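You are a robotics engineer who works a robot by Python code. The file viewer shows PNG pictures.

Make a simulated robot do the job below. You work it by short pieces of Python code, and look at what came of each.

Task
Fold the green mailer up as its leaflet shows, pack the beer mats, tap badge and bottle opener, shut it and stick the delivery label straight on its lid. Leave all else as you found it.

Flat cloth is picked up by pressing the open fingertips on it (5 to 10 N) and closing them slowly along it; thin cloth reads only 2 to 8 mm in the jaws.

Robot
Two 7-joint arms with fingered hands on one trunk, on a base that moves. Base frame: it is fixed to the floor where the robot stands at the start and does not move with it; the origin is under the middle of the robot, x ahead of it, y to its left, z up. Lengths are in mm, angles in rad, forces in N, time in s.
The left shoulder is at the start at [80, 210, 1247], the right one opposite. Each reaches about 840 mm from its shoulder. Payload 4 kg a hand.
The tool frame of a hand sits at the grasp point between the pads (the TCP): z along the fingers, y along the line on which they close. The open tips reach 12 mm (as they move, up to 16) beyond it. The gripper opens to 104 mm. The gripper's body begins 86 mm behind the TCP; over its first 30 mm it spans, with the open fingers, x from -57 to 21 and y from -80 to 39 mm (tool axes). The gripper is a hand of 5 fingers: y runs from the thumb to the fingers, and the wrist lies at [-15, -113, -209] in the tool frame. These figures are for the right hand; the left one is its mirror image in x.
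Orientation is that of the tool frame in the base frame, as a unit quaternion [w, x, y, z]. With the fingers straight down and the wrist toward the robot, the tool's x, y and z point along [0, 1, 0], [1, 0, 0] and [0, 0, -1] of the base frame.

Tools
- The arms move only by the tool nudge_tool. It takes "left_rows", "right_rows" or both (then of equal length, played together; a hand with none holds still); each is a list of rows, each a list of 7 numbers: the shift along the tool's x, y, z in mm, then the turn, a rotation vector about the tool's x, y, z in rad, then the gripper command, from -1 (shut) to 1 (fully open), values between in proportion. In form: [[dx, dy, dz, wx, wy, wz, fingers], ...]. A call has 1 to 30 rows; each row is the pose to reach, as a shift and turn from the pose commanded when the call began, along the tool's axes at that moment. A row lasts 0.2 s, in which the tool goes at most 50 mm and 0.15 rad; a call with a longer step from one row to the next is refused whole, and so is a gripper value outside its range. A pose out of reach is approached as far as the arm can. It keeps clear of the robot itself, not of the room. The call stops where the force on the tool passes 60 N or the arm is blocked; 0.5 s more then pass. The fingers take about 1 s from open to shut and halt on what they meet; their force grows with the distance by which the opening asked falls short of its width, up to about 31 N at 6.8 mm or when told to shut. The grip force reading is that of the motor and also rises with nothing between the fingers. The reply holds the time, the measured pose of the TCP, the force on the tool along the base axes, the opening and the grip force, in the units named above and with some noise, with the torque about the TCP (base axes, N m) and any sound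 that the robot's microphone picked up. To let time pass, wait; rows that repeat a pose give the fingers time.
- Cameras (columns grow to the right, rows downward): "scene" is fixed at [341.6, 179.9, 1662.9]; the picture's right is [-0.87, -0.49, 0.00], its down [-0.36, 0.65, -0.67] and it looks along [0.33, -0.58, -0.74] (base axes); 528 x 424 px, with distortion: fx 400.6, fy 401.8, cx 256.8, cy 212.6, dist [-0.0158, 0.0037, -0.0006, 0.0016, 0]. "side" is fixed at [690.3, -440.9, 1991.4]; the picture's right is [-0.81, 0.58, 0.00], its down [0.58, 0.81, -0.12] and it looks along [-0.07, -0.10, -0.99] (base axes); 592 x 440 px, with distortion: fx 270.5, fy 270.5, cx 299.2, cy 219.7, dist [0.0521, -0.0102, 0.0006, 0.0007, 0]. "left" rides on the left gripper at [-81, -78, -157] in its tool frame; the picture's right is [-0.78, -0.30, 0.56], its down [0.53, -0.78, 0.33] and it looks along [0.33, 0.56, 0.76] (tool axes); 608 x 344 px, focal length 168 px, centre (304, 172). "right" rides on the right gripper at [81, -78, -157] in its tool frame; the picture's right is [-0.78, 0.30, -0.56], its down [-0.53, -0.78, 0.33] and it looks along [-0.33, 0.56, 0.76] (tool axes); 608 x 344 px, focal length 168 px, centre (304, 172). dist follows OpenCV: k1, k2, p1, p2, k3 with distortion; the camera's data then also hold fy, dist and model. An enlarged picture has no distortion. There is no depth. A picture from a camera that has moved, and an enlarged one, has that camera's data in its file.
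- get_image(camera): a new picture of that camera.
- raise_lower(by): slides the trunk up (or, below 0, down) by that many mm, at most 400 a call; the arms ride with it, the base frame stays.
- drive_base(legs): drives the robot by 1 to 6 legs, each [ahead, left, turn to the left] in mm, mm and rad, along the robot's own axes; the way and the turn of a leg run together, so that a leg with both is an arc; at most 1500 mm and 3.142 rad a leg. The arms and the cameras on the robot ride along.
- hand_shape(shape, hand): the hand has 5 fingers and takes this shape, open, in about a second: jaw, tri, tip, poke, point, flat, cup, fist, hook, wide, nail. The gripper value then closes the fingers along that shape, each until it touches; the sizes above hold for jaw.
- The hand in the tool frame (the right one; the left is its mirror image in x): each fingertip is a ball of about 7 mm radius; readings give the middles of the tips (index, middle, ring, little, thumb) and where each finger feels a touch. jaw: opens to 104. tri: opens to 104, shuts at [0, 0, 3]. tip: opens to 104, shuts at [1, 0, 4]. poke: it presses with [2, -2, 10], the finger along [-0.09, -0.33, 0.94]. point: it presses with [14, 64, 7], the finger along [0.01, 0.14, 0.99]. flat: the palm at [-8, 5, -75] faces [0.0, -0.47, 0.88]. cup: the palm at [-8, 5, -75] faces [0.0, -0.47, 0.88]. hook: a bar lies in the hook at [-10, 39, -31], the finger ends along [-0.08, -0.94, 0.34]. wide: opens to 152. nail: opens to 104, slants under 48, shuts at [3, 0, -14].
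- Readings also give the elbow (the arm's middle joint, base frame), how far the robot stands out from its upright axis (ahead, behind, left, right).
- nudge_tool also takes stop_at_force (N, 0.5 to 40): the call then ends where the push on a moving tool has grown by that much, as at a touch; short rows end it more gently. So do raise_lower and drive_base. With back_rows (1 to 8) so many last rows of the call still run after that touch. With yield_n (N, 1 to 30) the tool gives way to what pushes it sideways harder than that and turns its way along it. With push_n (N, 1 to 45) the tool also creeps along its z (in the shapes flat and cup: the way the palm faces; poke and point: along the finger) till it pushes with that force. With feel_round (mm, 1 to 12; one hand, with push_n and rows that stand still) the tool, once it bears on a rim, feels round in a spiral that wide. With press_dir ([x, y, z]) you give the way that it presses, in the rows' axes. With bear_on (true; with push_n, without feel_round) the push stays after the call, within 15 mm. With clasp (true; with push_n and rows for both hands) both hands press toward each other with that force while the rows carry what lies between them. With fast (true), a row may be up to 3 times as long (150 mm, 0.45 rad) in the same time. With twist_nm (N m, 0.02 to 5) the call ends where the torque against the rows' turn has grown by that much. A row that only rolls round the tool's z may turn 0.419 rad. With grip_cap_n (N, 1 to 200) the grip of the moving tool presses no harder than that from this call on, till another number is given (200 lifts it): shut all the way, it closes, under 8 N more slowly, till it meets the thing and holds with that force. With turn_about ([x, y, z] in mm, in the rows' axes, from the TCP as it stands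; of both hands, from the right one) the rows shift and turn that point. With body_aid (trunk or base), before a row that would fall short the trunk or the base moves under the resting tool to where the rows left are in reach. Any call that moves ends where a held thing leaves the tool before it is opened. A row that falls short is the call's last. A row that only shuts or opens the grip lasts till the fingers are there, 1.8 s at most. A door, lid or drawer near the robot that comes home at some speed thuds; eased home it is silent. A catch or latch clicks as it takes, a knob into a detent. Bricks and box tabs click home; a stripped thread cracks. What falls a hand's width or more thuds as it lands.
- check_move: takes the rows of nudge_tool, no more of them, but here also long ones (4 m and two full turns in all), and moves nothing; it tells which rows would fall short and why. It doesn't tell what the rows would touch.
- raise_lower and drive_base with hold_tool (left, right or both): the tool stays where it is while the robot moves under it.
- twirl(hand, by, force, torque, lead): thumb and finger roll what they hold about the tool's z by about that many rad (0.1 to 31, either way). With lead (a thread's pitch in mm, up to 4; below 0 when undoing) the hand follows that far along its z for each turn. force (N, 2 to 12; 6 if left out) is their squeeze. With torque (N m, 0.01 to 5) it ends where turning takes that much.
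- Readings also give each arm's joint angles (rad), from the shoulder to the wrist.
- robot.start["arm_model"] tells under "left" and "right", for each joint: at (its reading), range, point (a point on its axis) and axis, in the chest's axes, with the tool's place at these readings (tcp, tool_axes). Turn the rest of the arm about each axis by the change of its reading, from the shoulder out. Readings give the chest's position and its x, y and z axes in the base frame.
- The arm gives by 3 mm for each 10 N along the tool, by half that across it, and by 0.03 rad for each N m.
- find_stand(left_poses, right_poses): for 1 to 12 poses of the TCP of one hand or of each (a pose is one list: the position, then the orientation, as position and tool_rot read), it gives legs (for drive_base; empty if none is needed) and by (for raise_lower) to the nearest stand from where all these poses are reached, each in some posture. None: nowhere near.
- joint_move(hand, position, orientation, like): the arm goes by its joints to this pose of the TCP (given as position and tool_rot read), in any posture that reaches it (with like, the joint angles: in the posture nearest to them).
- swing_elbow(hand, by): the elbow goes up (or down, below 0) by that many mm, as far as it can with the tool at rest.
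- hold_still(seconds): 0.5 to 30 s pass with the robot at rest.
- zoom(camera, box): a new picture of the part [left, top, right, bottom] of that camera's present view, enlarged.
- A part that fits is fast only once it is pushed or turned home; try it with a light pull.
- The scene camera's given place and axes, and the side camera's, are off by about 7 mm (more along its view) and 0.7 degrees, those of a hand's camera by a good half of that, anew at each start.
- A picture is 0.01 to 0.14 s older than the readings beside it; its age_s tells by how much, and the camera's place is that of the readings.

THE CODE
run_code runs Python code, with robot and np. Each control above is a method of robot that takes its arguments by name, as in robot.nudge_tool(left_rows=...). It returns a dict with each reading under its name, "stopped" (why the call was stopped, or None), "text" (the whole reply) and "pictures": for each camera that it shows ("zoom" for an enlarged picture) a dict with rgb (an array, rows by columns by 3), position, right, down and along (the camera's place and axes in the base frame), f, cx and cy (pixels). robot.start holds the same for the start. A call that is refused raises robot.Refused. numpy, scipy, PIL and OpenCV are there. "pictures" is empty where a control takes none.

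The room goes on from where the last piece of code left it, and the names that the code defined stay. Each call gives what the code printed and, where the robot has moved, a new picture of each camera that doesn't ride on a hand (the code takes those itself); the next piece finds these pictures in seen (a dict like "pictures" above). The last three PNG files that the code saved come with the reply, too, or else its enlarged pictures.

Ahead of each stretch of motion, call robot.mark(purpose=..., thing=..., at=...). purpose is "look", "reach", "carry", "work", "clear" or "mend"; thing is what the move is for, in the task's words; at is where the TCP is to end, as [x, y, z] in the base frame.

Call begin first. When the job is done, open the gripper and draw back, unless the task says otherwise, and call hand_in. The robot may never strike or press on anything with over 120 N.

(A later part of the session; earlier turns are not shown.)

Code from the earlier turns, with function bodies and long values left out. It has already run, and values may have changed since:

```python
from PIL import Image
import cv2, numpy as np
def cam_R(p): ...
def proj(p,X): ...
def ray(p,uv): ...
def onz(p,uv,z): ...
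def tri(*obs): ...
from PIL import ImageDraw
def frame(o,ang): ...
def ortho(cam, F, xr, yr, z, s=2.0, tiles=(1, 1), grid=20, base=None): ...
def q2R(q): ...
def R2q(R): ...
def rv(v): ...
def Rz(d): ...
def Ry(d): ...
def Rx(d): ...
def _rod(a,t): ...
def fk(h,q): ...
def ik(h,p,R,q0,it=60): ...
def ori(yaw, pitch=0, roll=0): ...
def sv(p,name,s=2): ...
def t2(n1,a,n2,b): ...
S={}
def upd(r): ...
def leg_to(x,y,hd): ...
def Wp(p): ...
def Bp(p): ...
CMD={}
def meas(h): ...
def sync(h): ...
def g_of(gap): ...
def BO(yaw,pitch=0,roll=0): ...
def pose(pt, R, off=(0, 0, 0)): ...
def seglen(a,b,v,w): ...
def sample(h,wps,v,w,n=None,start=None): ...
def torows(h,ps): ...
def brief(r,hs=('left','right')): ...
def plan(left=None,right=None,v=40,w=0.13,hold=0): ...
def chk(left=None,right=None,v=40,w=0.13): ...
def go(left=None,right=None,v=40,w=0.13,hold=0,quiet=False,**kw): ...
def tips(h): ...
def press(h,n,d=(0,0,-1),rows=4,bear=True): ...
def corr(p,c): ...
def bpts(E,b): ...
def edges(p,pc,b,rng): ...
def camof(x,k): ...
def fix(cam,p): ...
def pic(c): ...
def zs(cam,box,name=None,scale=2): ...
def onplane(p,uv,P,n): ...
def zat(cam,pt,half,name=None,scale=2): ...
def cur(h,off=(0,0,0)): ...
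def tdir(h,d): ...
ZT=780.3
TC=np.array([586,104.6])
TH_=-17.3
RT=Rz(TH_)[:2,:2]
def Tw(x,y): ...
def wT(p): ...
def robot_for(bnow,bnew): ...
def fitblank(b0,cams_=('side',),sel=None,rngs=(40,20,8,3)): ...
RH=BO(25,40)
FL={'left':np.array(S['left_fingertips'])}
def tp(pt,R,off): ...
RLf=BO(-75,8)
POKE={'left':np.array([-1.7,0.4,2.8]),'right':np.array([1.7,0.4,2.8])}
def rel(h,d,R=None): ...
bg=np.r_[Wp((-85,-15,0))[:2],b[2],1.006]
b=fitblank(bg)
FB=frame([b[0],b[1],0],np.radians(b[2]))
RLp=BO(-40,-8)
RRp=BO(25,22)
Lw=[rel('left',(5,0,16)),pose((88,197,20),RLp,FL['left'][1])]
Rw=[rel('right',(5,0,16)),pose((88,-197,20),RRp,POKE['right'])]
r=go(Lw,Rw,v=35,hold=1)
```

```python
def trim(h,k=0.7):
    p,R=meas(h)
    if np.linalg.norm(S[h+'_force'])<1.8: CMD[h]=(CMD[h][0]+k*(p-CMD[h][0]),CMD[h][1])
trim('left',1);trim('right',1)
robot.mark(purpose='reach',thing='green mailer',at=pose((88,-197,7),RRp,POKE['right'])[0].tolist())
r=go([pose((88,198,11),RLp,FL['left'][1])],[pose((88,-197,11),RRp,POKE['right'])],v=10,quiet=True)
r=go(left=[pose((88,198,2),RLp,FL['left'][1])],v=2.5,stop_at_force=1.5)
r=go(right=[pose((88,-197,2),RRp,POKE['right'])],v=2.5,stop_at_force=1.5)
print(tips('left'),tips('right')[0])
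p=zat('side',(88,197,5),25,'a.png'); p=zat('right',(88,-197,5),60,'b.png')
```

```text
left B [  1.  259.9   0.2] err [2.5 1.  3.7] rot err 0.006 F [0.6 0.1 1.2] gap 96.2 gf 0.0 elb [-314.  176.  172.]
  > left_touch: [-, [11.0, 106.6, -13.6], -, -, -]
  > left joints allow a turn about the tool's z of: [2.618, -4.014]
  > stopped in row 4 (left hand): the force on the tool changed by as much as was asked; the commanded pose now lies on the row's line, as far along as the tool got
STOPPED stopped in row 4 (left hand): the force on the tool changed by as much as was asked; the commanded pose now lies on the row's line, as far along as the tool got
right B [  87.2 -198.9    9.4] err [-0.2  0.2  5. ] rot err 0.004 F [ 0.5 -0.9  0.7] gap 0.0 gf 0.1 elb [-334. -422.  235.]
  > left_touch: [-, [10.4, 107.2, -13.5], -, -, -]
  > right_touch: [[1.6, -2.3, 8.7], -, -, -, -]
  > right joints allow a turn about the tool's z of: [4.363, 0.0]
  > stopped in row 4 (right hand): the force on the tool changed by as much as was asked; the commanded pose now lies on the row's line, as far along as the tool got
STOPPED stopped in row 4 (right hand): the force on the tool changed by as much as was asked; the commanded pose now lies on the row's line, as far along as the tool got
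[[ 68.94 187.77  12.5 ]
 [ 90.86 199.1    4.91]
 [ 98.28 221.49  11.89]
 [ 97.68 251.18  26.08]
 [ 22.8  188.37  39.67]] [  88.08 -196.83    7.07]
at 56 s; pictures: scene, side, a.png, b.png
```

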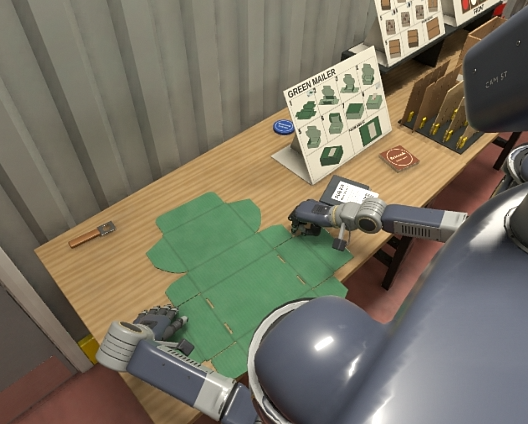

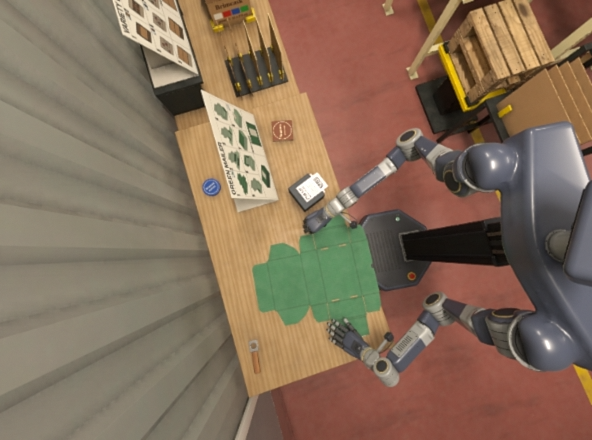

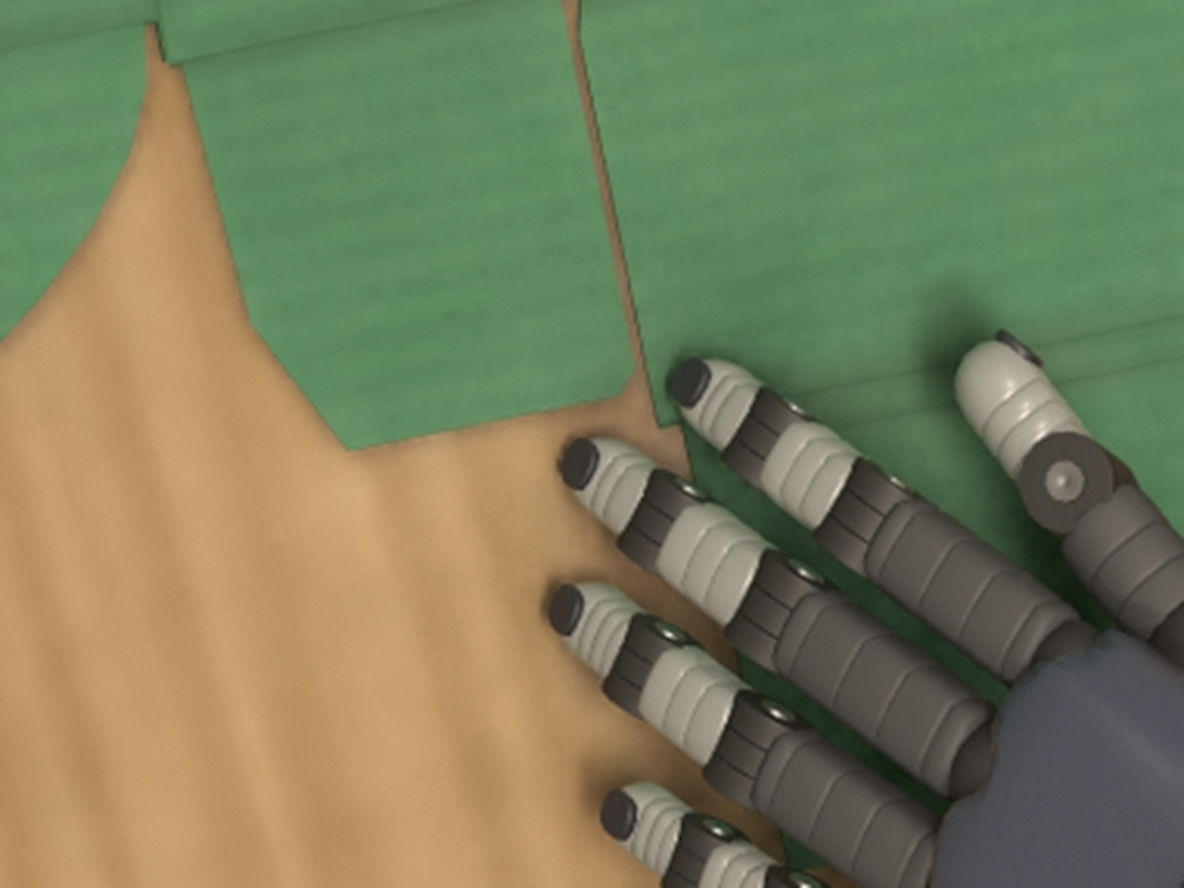

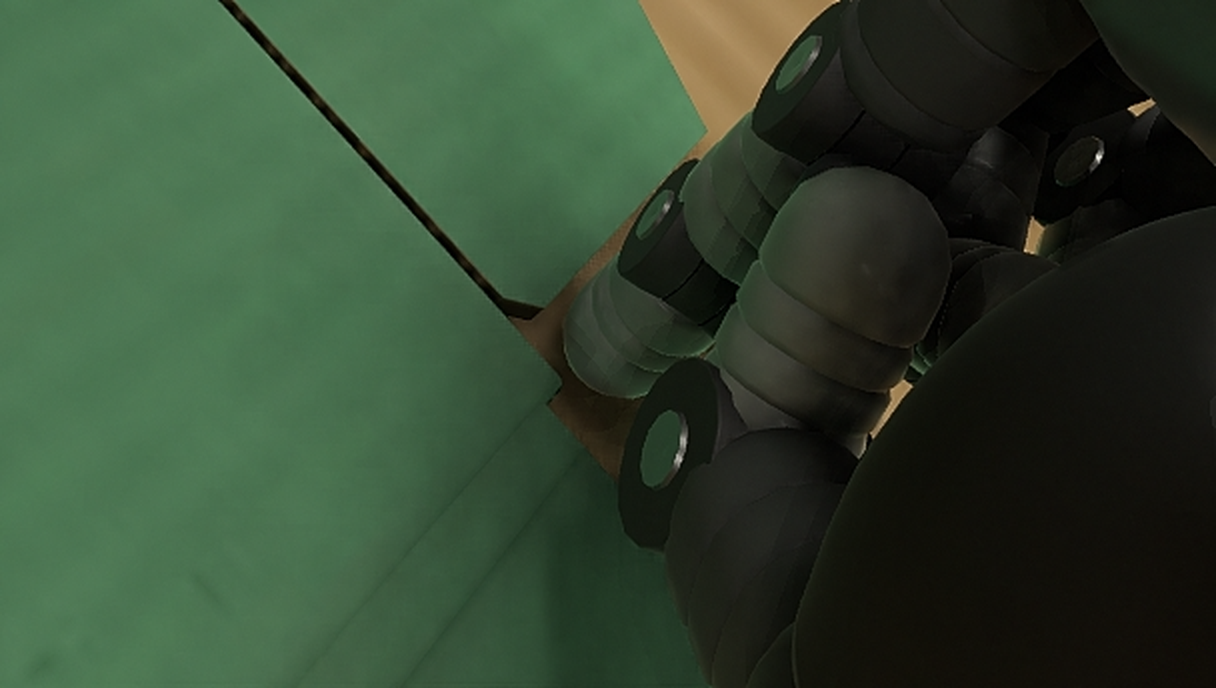

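```python
robot.mark(purpose='carry',thing='green mailer',at=rel('right',(-60,6,0))[0].tolist())
r=go([rel('left',(-8,-1,-0.5)),rel('left',(-62,-1,-0.5))],[rel('right',(-6,4,-0.5)),rel('right',(-60,6,-0.5))],v=12)
bg=np.r_[Wp((-55,3,0))[:2],b[2],1.006]
b=fitblank(bg);FB=frame([b[0],b[1],0],np.radians(b[2]))
print(bg,wT(b),tips('right')[0],tips('left')[1])
p=zat('right',(-50,-100,5),150,'b.png')
```

```text
left B [-61.7 258.7   1.6] err [-0.7 -0.2  1.9] rot err 0.009 F [-0.8  0.3  1.9] gap 96.2 gf 0.1 elb [-370.  170.  168.]
right B [  27.9 -193.4    9.1] err [ 0.7 -0.5  0.2] rot err 0.002 F [-0.  -1.1  1.2] gap 0.0 gf 0.0 elb [-394. -417.  231.]
  > left_touch: [-, [7.0, 108.2, -16.8], -, -, -]
  > right_touch: [[4.6, -1.7, 6.4], -, -, -, -]
  > left joints allow a turn about the tool's z of: [0.873, -2.618]
  > right joints allow a turn about the tool's z of: [5.061, -0.349]
fit [ 552.17 -248.6   -24.91    1.01] [92] 0.32
[ 551.84 -249.83  -24.21    1.01] [  72.74 -347.28] [  84.02 -193.73    7.14] [ 81.4  195.3    6.02]
at 58 s; pictures: scene, side, b.png
```

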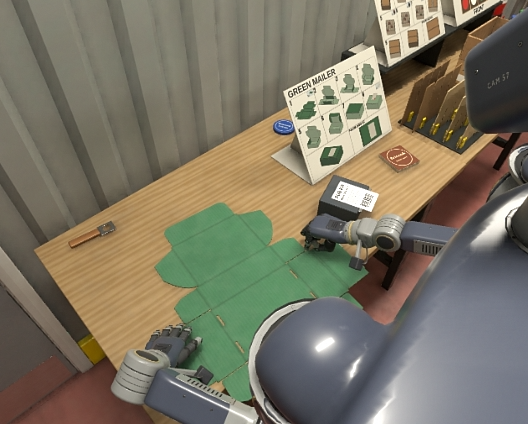

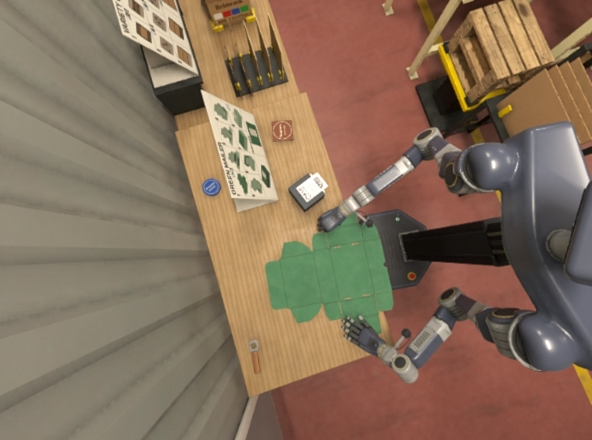

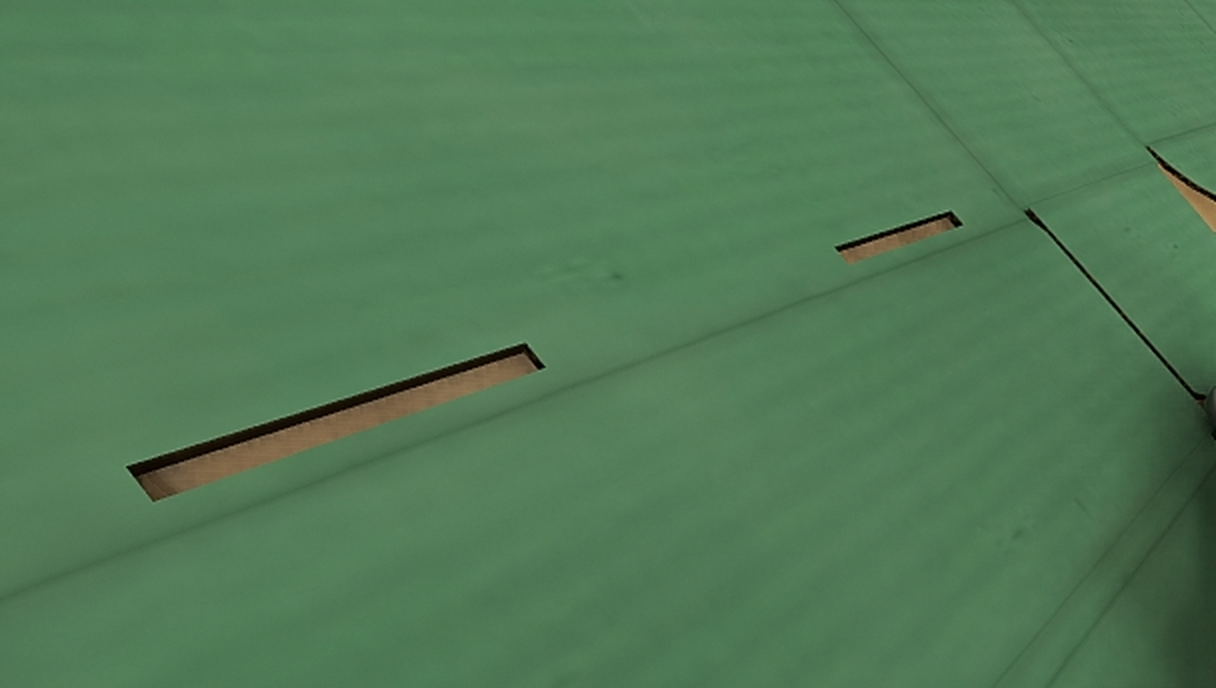

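```python
b1=np.r_[Tw(55,-105),TH_]
leg=leg_to(*robot_for(b,b1));print(leg)
robot.mark(purpose='carry',thing='green mailer',at=(np.r_[b1[:2],790]+Rz(TH_)@[84,-194,0]).tolist())
r=upd(robot.drive_base(legs=[leg]));sync('left');sync('right')
b=fitblank(np.r_[b1,1.006],('side','scene'));FB=frame([b[0],b[1],0],np.radians(b[2]))
brief(r);print(wT(b),S['robot x, y, heading'],tips('right')[0],tips('left')[1])
p=zat('side',(80,50,5),85,'a.png'); sv(pic('left'),'b.png'); sv(pic('right'),'c.png')
```

```text
[-27.752153312160072, 191.9870791760645, 0.13277803482862244]
fit [602.31  -9.94 -16.34   1.01] [100, 86] 0.44
left B [ -0.4 254.6   0.8] err [0. 0. 0.] rot err 0.000 F [ 0.2  0.2 -1. ] gap 96.2 gf 0.1 elb [-309.  171.  170.]
right B [  87.3 -199.1    8.8] err [0. 0. 0.] rot err 0.000 F [-0.5 -0.5 -0.3] gap 0.0 gf 0.2 elb [-334. -418.  228.]
  > right_touch: [[3.2, -3.4, 8.3], -, -, -, -]
[  49.63 -104.51] [245.7, 66.3, -0.296] [  85.91 -196.16    6.83] [ 89.22 193.49   4.8 ]
at 60 s; pictures: scene, side, a.png, b.png, c.png
```

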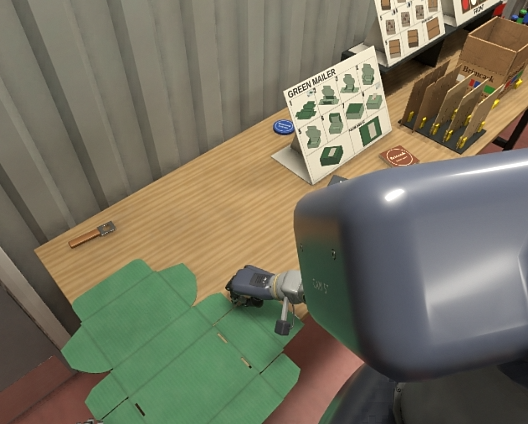

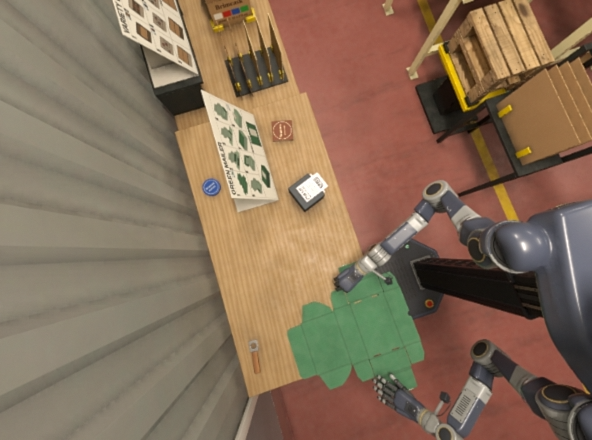

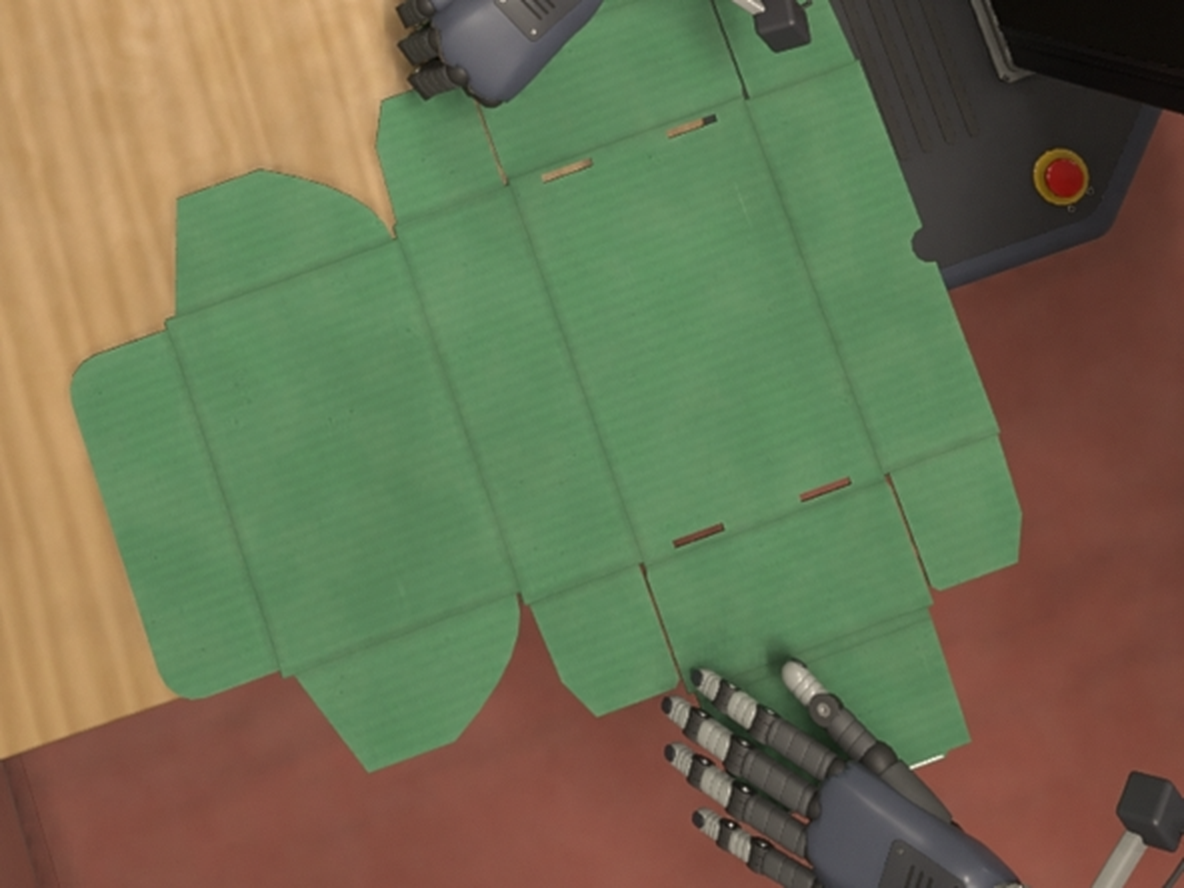

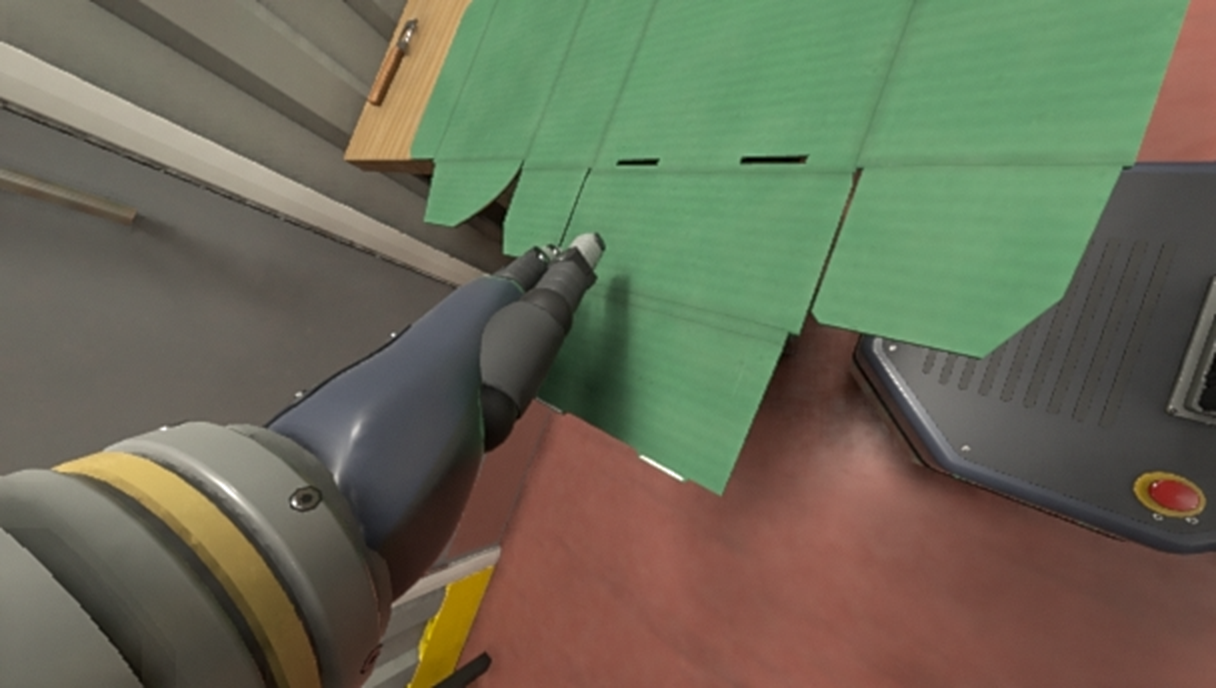

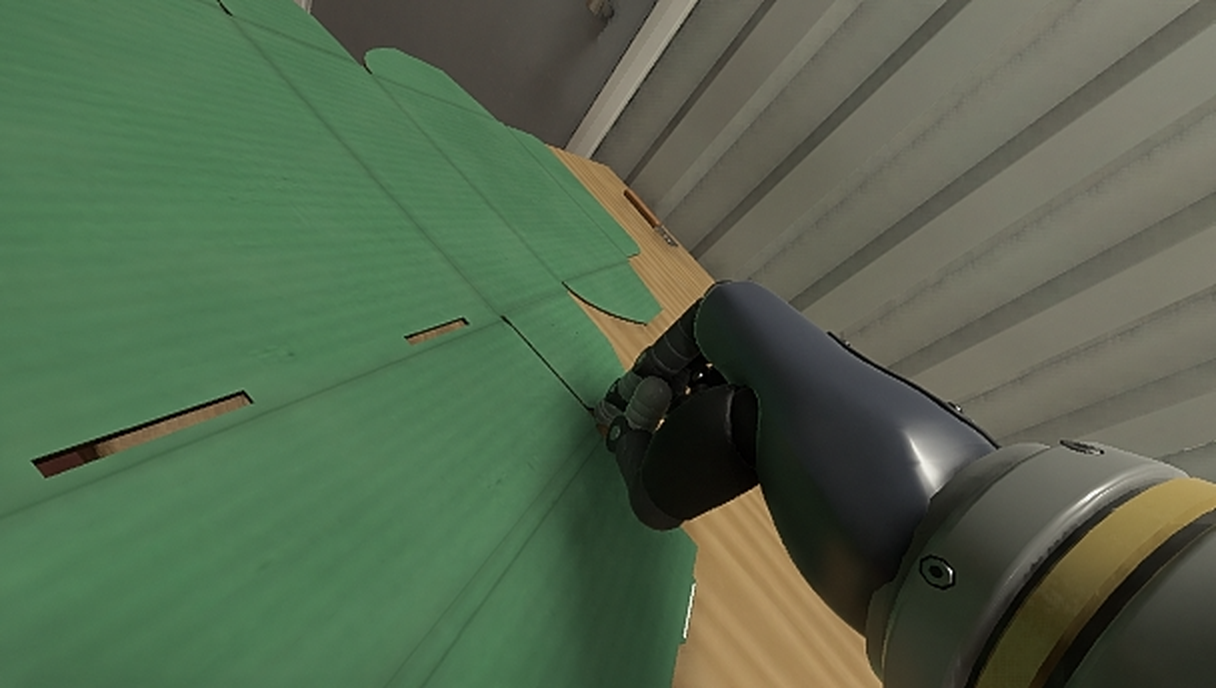

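```python
def mir(P): return [(x,-y) for x,y in P]
def mx(P): return [(-x+0.5,y) for x,y in P]
earFL=[(-79.5,115.3),(-79.5,184),(-83,187.6),(-133.5,187.6),(-146,162),(-149.8,115.3)]
wingL=[(155,107.5),(158,124),(170,140),(190,156),(218,173),(272,173),(295,107.5)]
outL=[(-77.8,118.5),(77.8,118.5),(77.8,194),(-77.8,194)]
ridL=[(-73.5,194),(73.5,194),(73.5,201),(-73.5,201)]
innL=[(-73.5,201),(73.5,201),(70.5,274),(54,274),(52,277),(29,277),(27,274),(-27,274),(-29,277),(-52,277),(-54,274),(-70.5,274)]
# name: parent, polygon, hinge point, hinge axis (positive = folding up/in)
PAN={'base':(None,[(-76.3,-118.5),(76.8,-118.5),(76.8,118.5),(-76.3,118.5)],None,None),
'F':('base',[(-76.3,-115.3),(-76.3,115.3),(-151.4,115.3),(-151.4,11),(-141,5),(-141,-5),(-151.4,-11),(-151.4,-115.3)],(-76.3,0),(0,1,0)),
'B':('base',[(76.8,-115.3),(76.8,115.3),(152,115.3),(152,-115.3)],(76.8,0),(0,-1,0)),
'eFL':('F',earFL,(0,115.3),(1,0,0)),'eFR':('F',mir(earFL),(0,-115.3),(-1,0,0)),
'eBL':('B',mx(earFL),(0,115.3),(1,0,0)),'eBR':('B',mir(mx(earFL)),(0,-115.3),(-1,0,0)),
'lid':('B',[(152,-107.5),(152,107.5),(302,107.5),(302,-107.5)],(152,0),(0,-1,0)),
'wL':('lid',wingL,(0,107.5),(1,0,0)),'wR':('lid',mir(wingL),(0,-107.5),(-1,0,0)),
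'tuck':('lid',[(302,-102.5),(302,102.5),(350,102.5),(364,96),(370.5,82),(370.5,-82),(364,-96),(350,-102.5)],(302,0),(0,-1,0)),
'oL':('base',outL,(0,118.5),(1,0,0)),'oR':('base',mir(outL),(0,-118.5),(-1,0,0)),
'rL':('oL',ridL,(0,194),(1,0,0)),'rR':('oR',mir(ridL),(0,-194),(-1,0,0)),
'iL':('rL',innL,(0,201),(1,0,0)),'iR':('rR',mir(innL),(0,-201),(-1,0,0))}
ANG={k:0.0 for k in PAN}
HZ=1.5
def ptf(A):
    T={}
    for k,(par,poly,hp,ax) in PAN.items():
        if par is None: T[k]=(np.eye(3),np.zeros(3));continue
        R=rv(np.array(ax)*np.radians(A[k]));h=np.array([hp[0],hp[1],HZ]);Rp,tp_=T[par]
        T[k]=(Rp@R,Rp@(h-R@h)+tp_)
    return T
def ppt(k,xy,A=None,z=1.5):
    R,t=ptf(A or ANG)[k];return R@np.array([xy[0],xy[1],z])+t
def polys(A):
    T=ptf(A);return {k:np.c_[np.array(PAN[k][1],float),np.full(len(PAN[k][1]),1.5)]@T[k][0].T+T[k][1] for k in PAN}
def over(p,name,A=None,s=2,extra=None):
    im=Image.fromarray(p['rgb']);im=im.resize((int(im.width*s),int(im.height*s)),Image.LANCZOS);d=ImageDraw.Draw(im)
    for k,P in polys(A or ANG).items():
        for i in range(len(P)):
            W=np.array([Wp(q) for q in np.linspace(P[i],P[(i+1)%len(P)],8)])
            ok=((W-p['position'])@cam_R(p)[2])>20;u=(proj(p,W)+0.5)*s-0.5
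            for j in range(7):
                if ok[j] and ok[j+1] and np.abs(u[j:j+2]).max()<5000: d.line([tuple(u[j]),tuple(u[j+1])],fill=(255,255,0),width=1)
    im.save(name)
def caps(shape,h,gap=104):
    C=[('wrist',(-15,-113,-209),(-15,-113,-209),50),('flange',(-15,-90,-179),(-15,-56,-134),38),('palm',(0,-35,-118),(8,25,-82),15),('palm',(-18,-35,-118),(-14,27,-82),16),('palm',(-33,-38,-120),(-42,15,-88),15),('cam',(85,-85,-167),(85,-85,-167),25),('camarm',(20,-90,-175),(81,-85,-168),8)]
    M=[(6,30,-78),(-11,33,-78),(-27,30,-82),(-44,22,-88)]
    curl=[None,[(-8,34,-32),(-9,8,-28),(-9,-4,-47)],[(-25,30,-38),(-25,5,-36),(-25,-7,-55)],[(-41,22,-50),(-39,2,-48),(-38,-9,-62)]]
    if shape=='flat':
        Fg=[[(9,69,-57),(11,86,-40),(11.6,96,-25)],[(-11,75,-55),(-11,94,-37),(-11,106,-20)],[(-30,69,-58),(-32,87,-40),(-33,97,-25)],[(-50,53,-66),(-53,67,-50),(-55,75,-36)]];Tm=[(12,-25,-100),(28,5,-75),(38,36,-58),(41,57,-47)]
    elif shape=='poke':
        Fg=[[(6,19,-35),(3,8,-13),(1.7,.4,2.8)]]+curl[1:];Tm=[(0,-35,-95),(0,-40,-58),(3,-22,-28),(6,-3,-41)]
    elif shape=='point':
        Fg=[[(10,54,-40),(12,60,-17),(14,63,0)]]+curl[1:];Tm=[(0,-35,-95),(0,-40,-58),(3,-22,-28),(6,-3,-41)]
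    else:
        y=gap/2+7;f=gap/104
        def fin(x,z,yy): return [(x,24+32*f,-36+z-4*f),(x,yy+3,-15+z),(x,yy,3+z)]
        Fg=[fin(6,0,y),fin(-11,1,y),fin(-28,-3,y+1),fin(-43,-18,y)]
        if shape in('tip','nail'): Fg=[fin(1,0,y)]+curl[1:]
        Tm=[(0,-35,-95),(0,-28-14*f,-55),(0,-y+8*f-4*(1-f),-20),(0,-y,2)]
    for i,nm in enumerate(('idx','mid','ring','lit')):
        P=[M[i]]+Fg[i]
        for j in range(3): C.append((nm+str(j),P[j],P[j+1],(9,8,7)[j]))
    for j in range(3): C.append(('th'+str(j),Tm[j],Tm[j+1],(17,10,8)[j]))
    out=[];nm_=[]
    for nm,a,b_,r_ in C:
        a=np.array(a,float);b_=np.array(b_,float)
        for q in np.linspace(a,b_,max(1,int(np.linalg.norm(b_-a)/5)+1)): out.append(np.r_[q*[1 if h=='right' else -1,1,1],r_]);nm_.append(nm)
    return np.array(out),np.array(nm_)
def clear(h,shape,ps,A=None,gap=104,n=4,lim=12,table=True,skip=()):
    Sx,nm=caps(shape,h,gap);P=np.array([Bp(q) for q in Sx[:,:3]@ps[1].T+ps[0]]);T=ptf(A or ANG);res={}
    for k in PAN:
        if k in skip: continue
        L=(P-T[k][1])@T[k][0];poly=np.array(PAN[k][1],np.float32)
        d2=np.array([max(0,-cv2.pointPolygonTest(poly,(float(q[0]),float(q[1])),True)) for q in L])
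        d=np.hypot(d2,np.maximum(0,np.abs(L[:,2]-1.5)-1.5))-Sx[:,3];i=d.argmin();res[k]=(round(float(d[i])),nm[i])
    if table:
        W=Sx[:,:3]@ps[1].T+ps[0];Q=(W[:,:2]-TC)@RT;z=W[:,2]-ZT
        d=np.sqrt(np.maximum(0,-Q[:,0])**2+np.maximum(0,Q[:,1])**2+np.maximum(0,z)**2+np.maximum(0,-z-30)**2)-Sx[:,3];i=d.argmin();res['table']=(round(float(d[i])),nm[i])
    return ' '.join(f'{k}:{v[0]}({v[1]})' for k,v in sorted(res.items(),key=lambda kv:kv[1][0])[:n] if v[0]<lim)
def A_(**k): return {**ANG,**k}
over(pic('left'),'a.png');over(pic('scene'),'b.png');over(zat('side',(80,50,5),85),'c.png')
def backpose(al,y=117,yaw=-82,pitch=40):
    a=np.radians(al);r_=90+25*np.cos(a);R=BO(yaw,pitch)
    return pose((76.8+r_*np.cos(a)+8.5*np.sin(a),y,1.5+r_*np.sin(a)-8.5*np.cos(a)),R,FL['left'][0])
RH=BO(25,25);hp=pose((0,-30,9),RH,POKE['right'])
for al in (-6,0,15,30,45,60,75,90,105,120): print(al,clear('left','flat',backpose(al),A_(B=max(al,0)),n=5),'|',clear('right','poke',hp,A_(B=max(al,0)),skip=('base',),table=False,lim=30))
```

```text
-6 wL:0(mid0) table:1(mid2) lid:9(mid2) | 
0 wL:-9(mid0) lid:-2(mid2) table:1(mid2) eBL:10(th2) | 
15 wL:-8(idx1) eBL:2(th2) lid:4(mid2) | 
30 wL:-8(idx1) eBL:-1(th2) lid:5(idx2) | 
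45 wL:-8(idx1) eBL:2(th1) lid:5(idx2) | 
60 wL:-6(idx1) lid:5(idx2) eBL:8(th1) | 
75 wL:-5(idx1) lid:5(idx2) | 
90 wL:-3(idx1) lid:5(idx2) B:10(idx2) eBL:11(idx2) | 
105 wL:-1(idx1) B:4(idx2) eBL:5(idx2) lid:5(idx2) | 
120 wL:0(idx2) B:1(idx2) eBL:1(idx2) lid:5(idx2) | lid:4(ring0) B:10(ring0) wR:19(palm)
at 60 s; pictures: a.png, b.png, c.png
```

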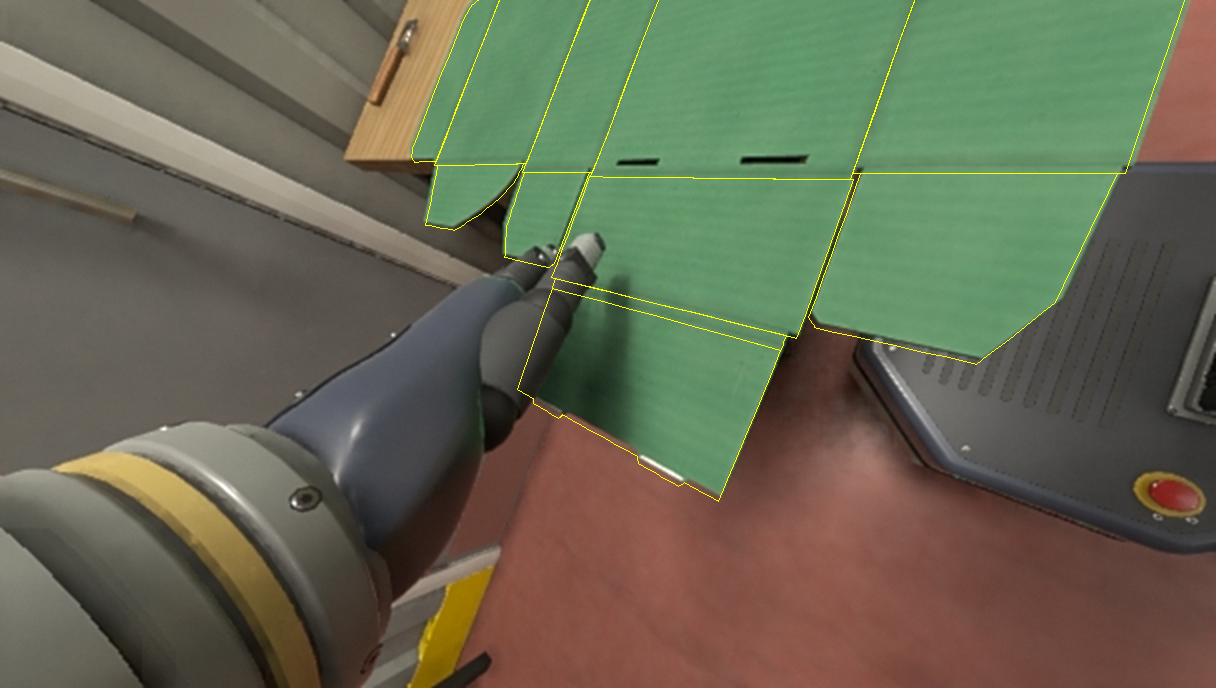

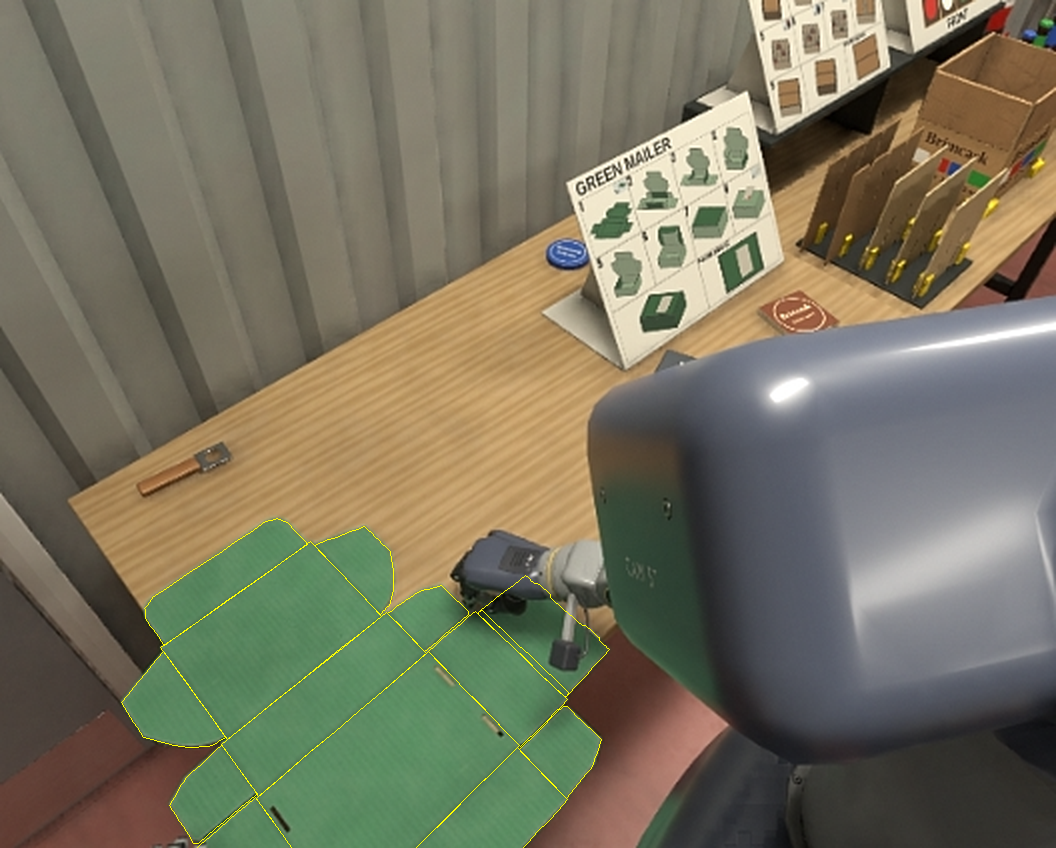

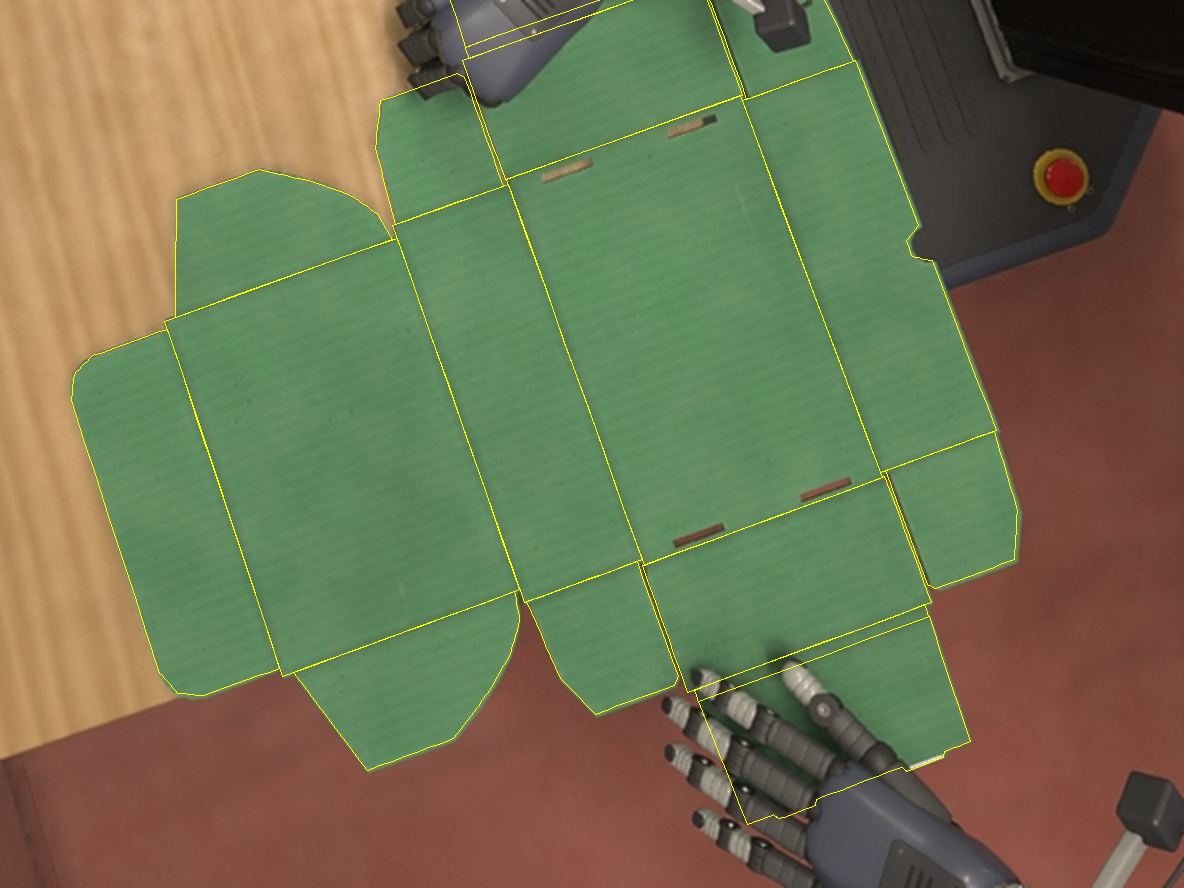

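```python
def pathclear(h,shape,wps,A=None,v=20,lim=8,**kw):
    for i,x_ in enumerate(sample(h,wps,v,0.13)):
        s_=clear(h,shape,x_,A(i) if callable(A) else A,lim=lim,**kw)
        if s_: print(i,Bp(x_[0]).round(0),s_)
CMD['left']=(CMD['left'][0],CMD['left'][1])
robot.mark(purpose='reach',thing='green mailer',at=hp[0].tolist())
Rw=[rel('right',(2,-2,16)),pose((0,-30,20),RH,POKE['right'])]
Lw=[rel('left',(8,8,12)),pose((150,205,28),BO(-52,10),FL['left'][0])]
pathclear('left','flat',Lw);chk(Lw,Rw)
r=go(Lw,Rw,v=35)
r=upd(robot.raise_lower(by=-140,hold_tool='both'));brief(r);print(S['chest position'])
trim('left',1);trim('right',1)
Lw=[pose((172,203,10),BO(-62,28),FL['left'][0]),pose((177,200,-25),BO(-66,45),FL['left'][0]),pose((190,126,-20),BO(-82,45),FL['left'][0])]
pathclear('left','flat',Lw);chk(Lw)
chk(Lw+[backpose(a,124 if a<15 else 115,pitch=45) for a in range(0,121,15)])
```

```text
6 rows: every row is in reach
left fingertips at the last pose, as now bent (base frame): [[804.0, 144.0, 808.0], [830.0, 143.0, 804.0], [847.0, 160.0, 807.0], [859.0, 189.0, 815.0], [762.0, 173.0, 823.0]]
right fingertips at the last pose, as now bent (base frame): [[592.0, -37.0, 800.0], [570.0, -52.0, 843.0], [567.0, -69.0, 849.0], [564.0, -82.0, 855.0], [572.0, -37.0, 838.0]]
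left B [104.8 283.7 -12. ] err [1.1 0.5 1.3] rot err 0.004 F [-0.4  0.4 -0.8] gap 96.2 gf 0.1 elb [-188.  197.  183.]
right B [  2.4 -30.5  25.1] err [3.1 1.7 2.7] rot err 0.006 F [ 0.  -0.4  0.5] gap 0.0 gf 0.1 elb [-416. -292.  203.]
  > left joints allow a turn about the tool's z of: [1.745, -4.538]
  > right joints allow a turn about the tool's z of: [0.698, -0.873]
left B [104.3 283.9 -11.8] err [0.7 0.7 1.5] rot err 0.004 F [-0.1 -1.5 -0.6] gap 96.2 gf 0.0 elb [-160.  204.   58.]
right B [  0.8 -29.8  25.1] err [1.5 2.4 2.7] rot err 0.006 F [-0.2 -0.3 -0.4] gap 0.0 gf 0.1 elb [-384. -296.   48.]
[245.5, 65.8, 1109.9]
9 [ 188.  195. -107.] wL:6(mid1)
10 [ 195.  177. -105.] wL:5(mid0)
8 rows: left hand would fall short: row 7, 8 (row 7: joint 4 at its end (1 is at the shoulder); short by 29.0 mm and 0.105 rad; the last pose is in reach with the trunk moved by -150.0 mm; with body_aid the robot looks for a place from which the rows are in reach)
left fingertips at the last pose, as now bent (base frame): [[819.0, 56.0, 760.0], [840.0, 42.0, 763.0], [863.0, 48.0, 760.0], [889.0, 68.0, 753.0], [797.0, 103.0, 748.0]]
13 rows: left hand would fall short: row 6, 7, 8 (row 6: joint 4 at its end (1 is at the shoulder); short by 11.0 mm and 0.035 rad; another posture of the arm reaches the last pose; with body_aid the robot looks for a place from which the rows are in reach)
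left fingertips at the last pose, as now bent (base frame): [[677.0, 87.0, 853.0], [698.0, 72.0, 855.0], [722.0, 79.0, 853.0], [747.0, 99.0, 846.0], [655.0, 134.0, 840.0]]
at 65 s; pictures: scene, side
```

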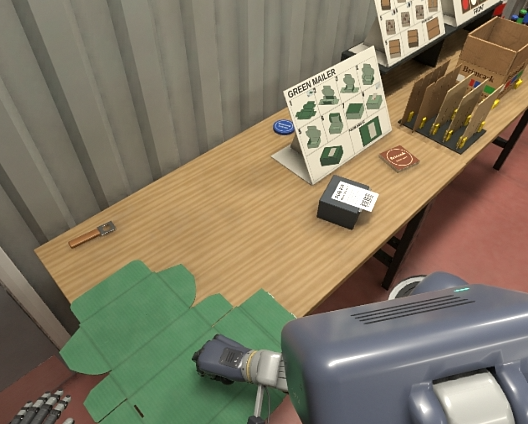

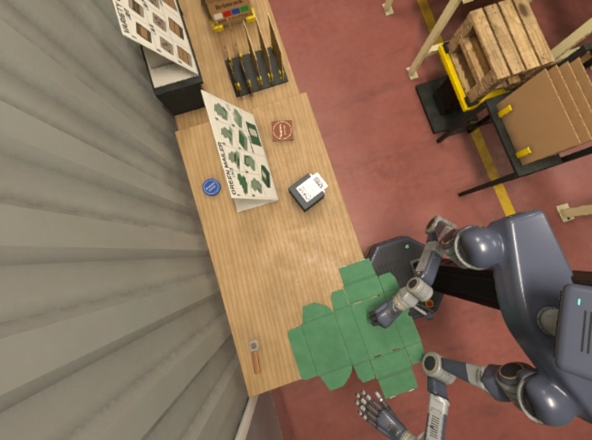

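```python
def backpose(al,y=None,pitch=42):
    a=np.radians(al);r_=np.interp(al,[0,30,60,90,120],[120,117,104,90,78]);R=BO(np.interp(al,[0,20,60],[-72,-74,-84]),pitch)
    if y is None: y=np.interp(al,[-10,5,15],[122,122,114])
    return pose((76.8+r_*np.cos(a)+8.5*np.sin(a),y,1.5+r_*np.sin(a)-8.5*np.cos(a)),R,FL['left'][0])
Lw=[pose((172,203,10),BO(-60,28),FL['left'][0]),pose((180,198,-25),BO(-63,42),FL['left'][0]),backpose(-6)]
pathclear('left','flat',Lw);chk(Lw)
chk(Lw+[backpose(a) for a in range(0,121,15)])
for al in (-6,0,15,30,45,60,75,90,105,120): print(al,clear('left','flat',backpose(al),A_(B=max(al,0)),n=5))
print(S['left_joint angles'])
p=zat('side',(-100,200,50),80,'a.png');sv(pic('left'),'b.png');sv(pic('right'),'c.png')
```

```text
8 [ 183.  196. -104.] wL:5(mid1)
9 [ 189.  177. -102.] wL:2(mid0)
7 rows: every row is in reach
left fingertips at the last pose, as now bent (base frame): [[823.0, 51.0, 760.0], [846.0, 40.0, 762.0], [868.0, 51.0, 760.0], [889.0, 75.0, 755.0], [793.0, 94.0, 750.0]]
13 rows: every row is in reach
left fingertips at the last pose, as now bent (base frame): [[677.0, 86.0, 853.0], [697.0, 70.0, 855.0], [721.0, 76.0, 853.0], [747.0, 96.0, 848.0], [656.0, 134.0, 843.0]]
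-6 wL:2(mid0) table:11(mid2)
0 wL:-9(mid0) lid:5(mid2) eBL:11(th2) table:11(mid2)
15 wL:-9(idx0) eBL:0(th2) lid:2(idx2)
30 wL:-9(idx0) eBL:-2(th1) lid:2(idx2)
45 wL:-8(idx0) eBL:0(th1) lid:2(idx2)
60 wL:-5(idx0) lid:2(idx2) eBL:5(th1)
75 wL:-4(idx1) lid:2(idx2) eBL:10(th1)
90 wL:-2(idx1) lid:3(idx2) B:9(idx2) eBL:11(idx2)
105 wL:-1(idx1) lid:3(idx2) B:4(idx2) eBL:6(idx2)
120 wL:0(idx2) B:1(idx2) eBL:1(idx2) lid:3(idx2)
[0.278, 0.482, 0.527, 1.497, 0.628, -1.915, -1.422]
at 65 s; pictures: scene, side, a.png, b.png, c.png
```

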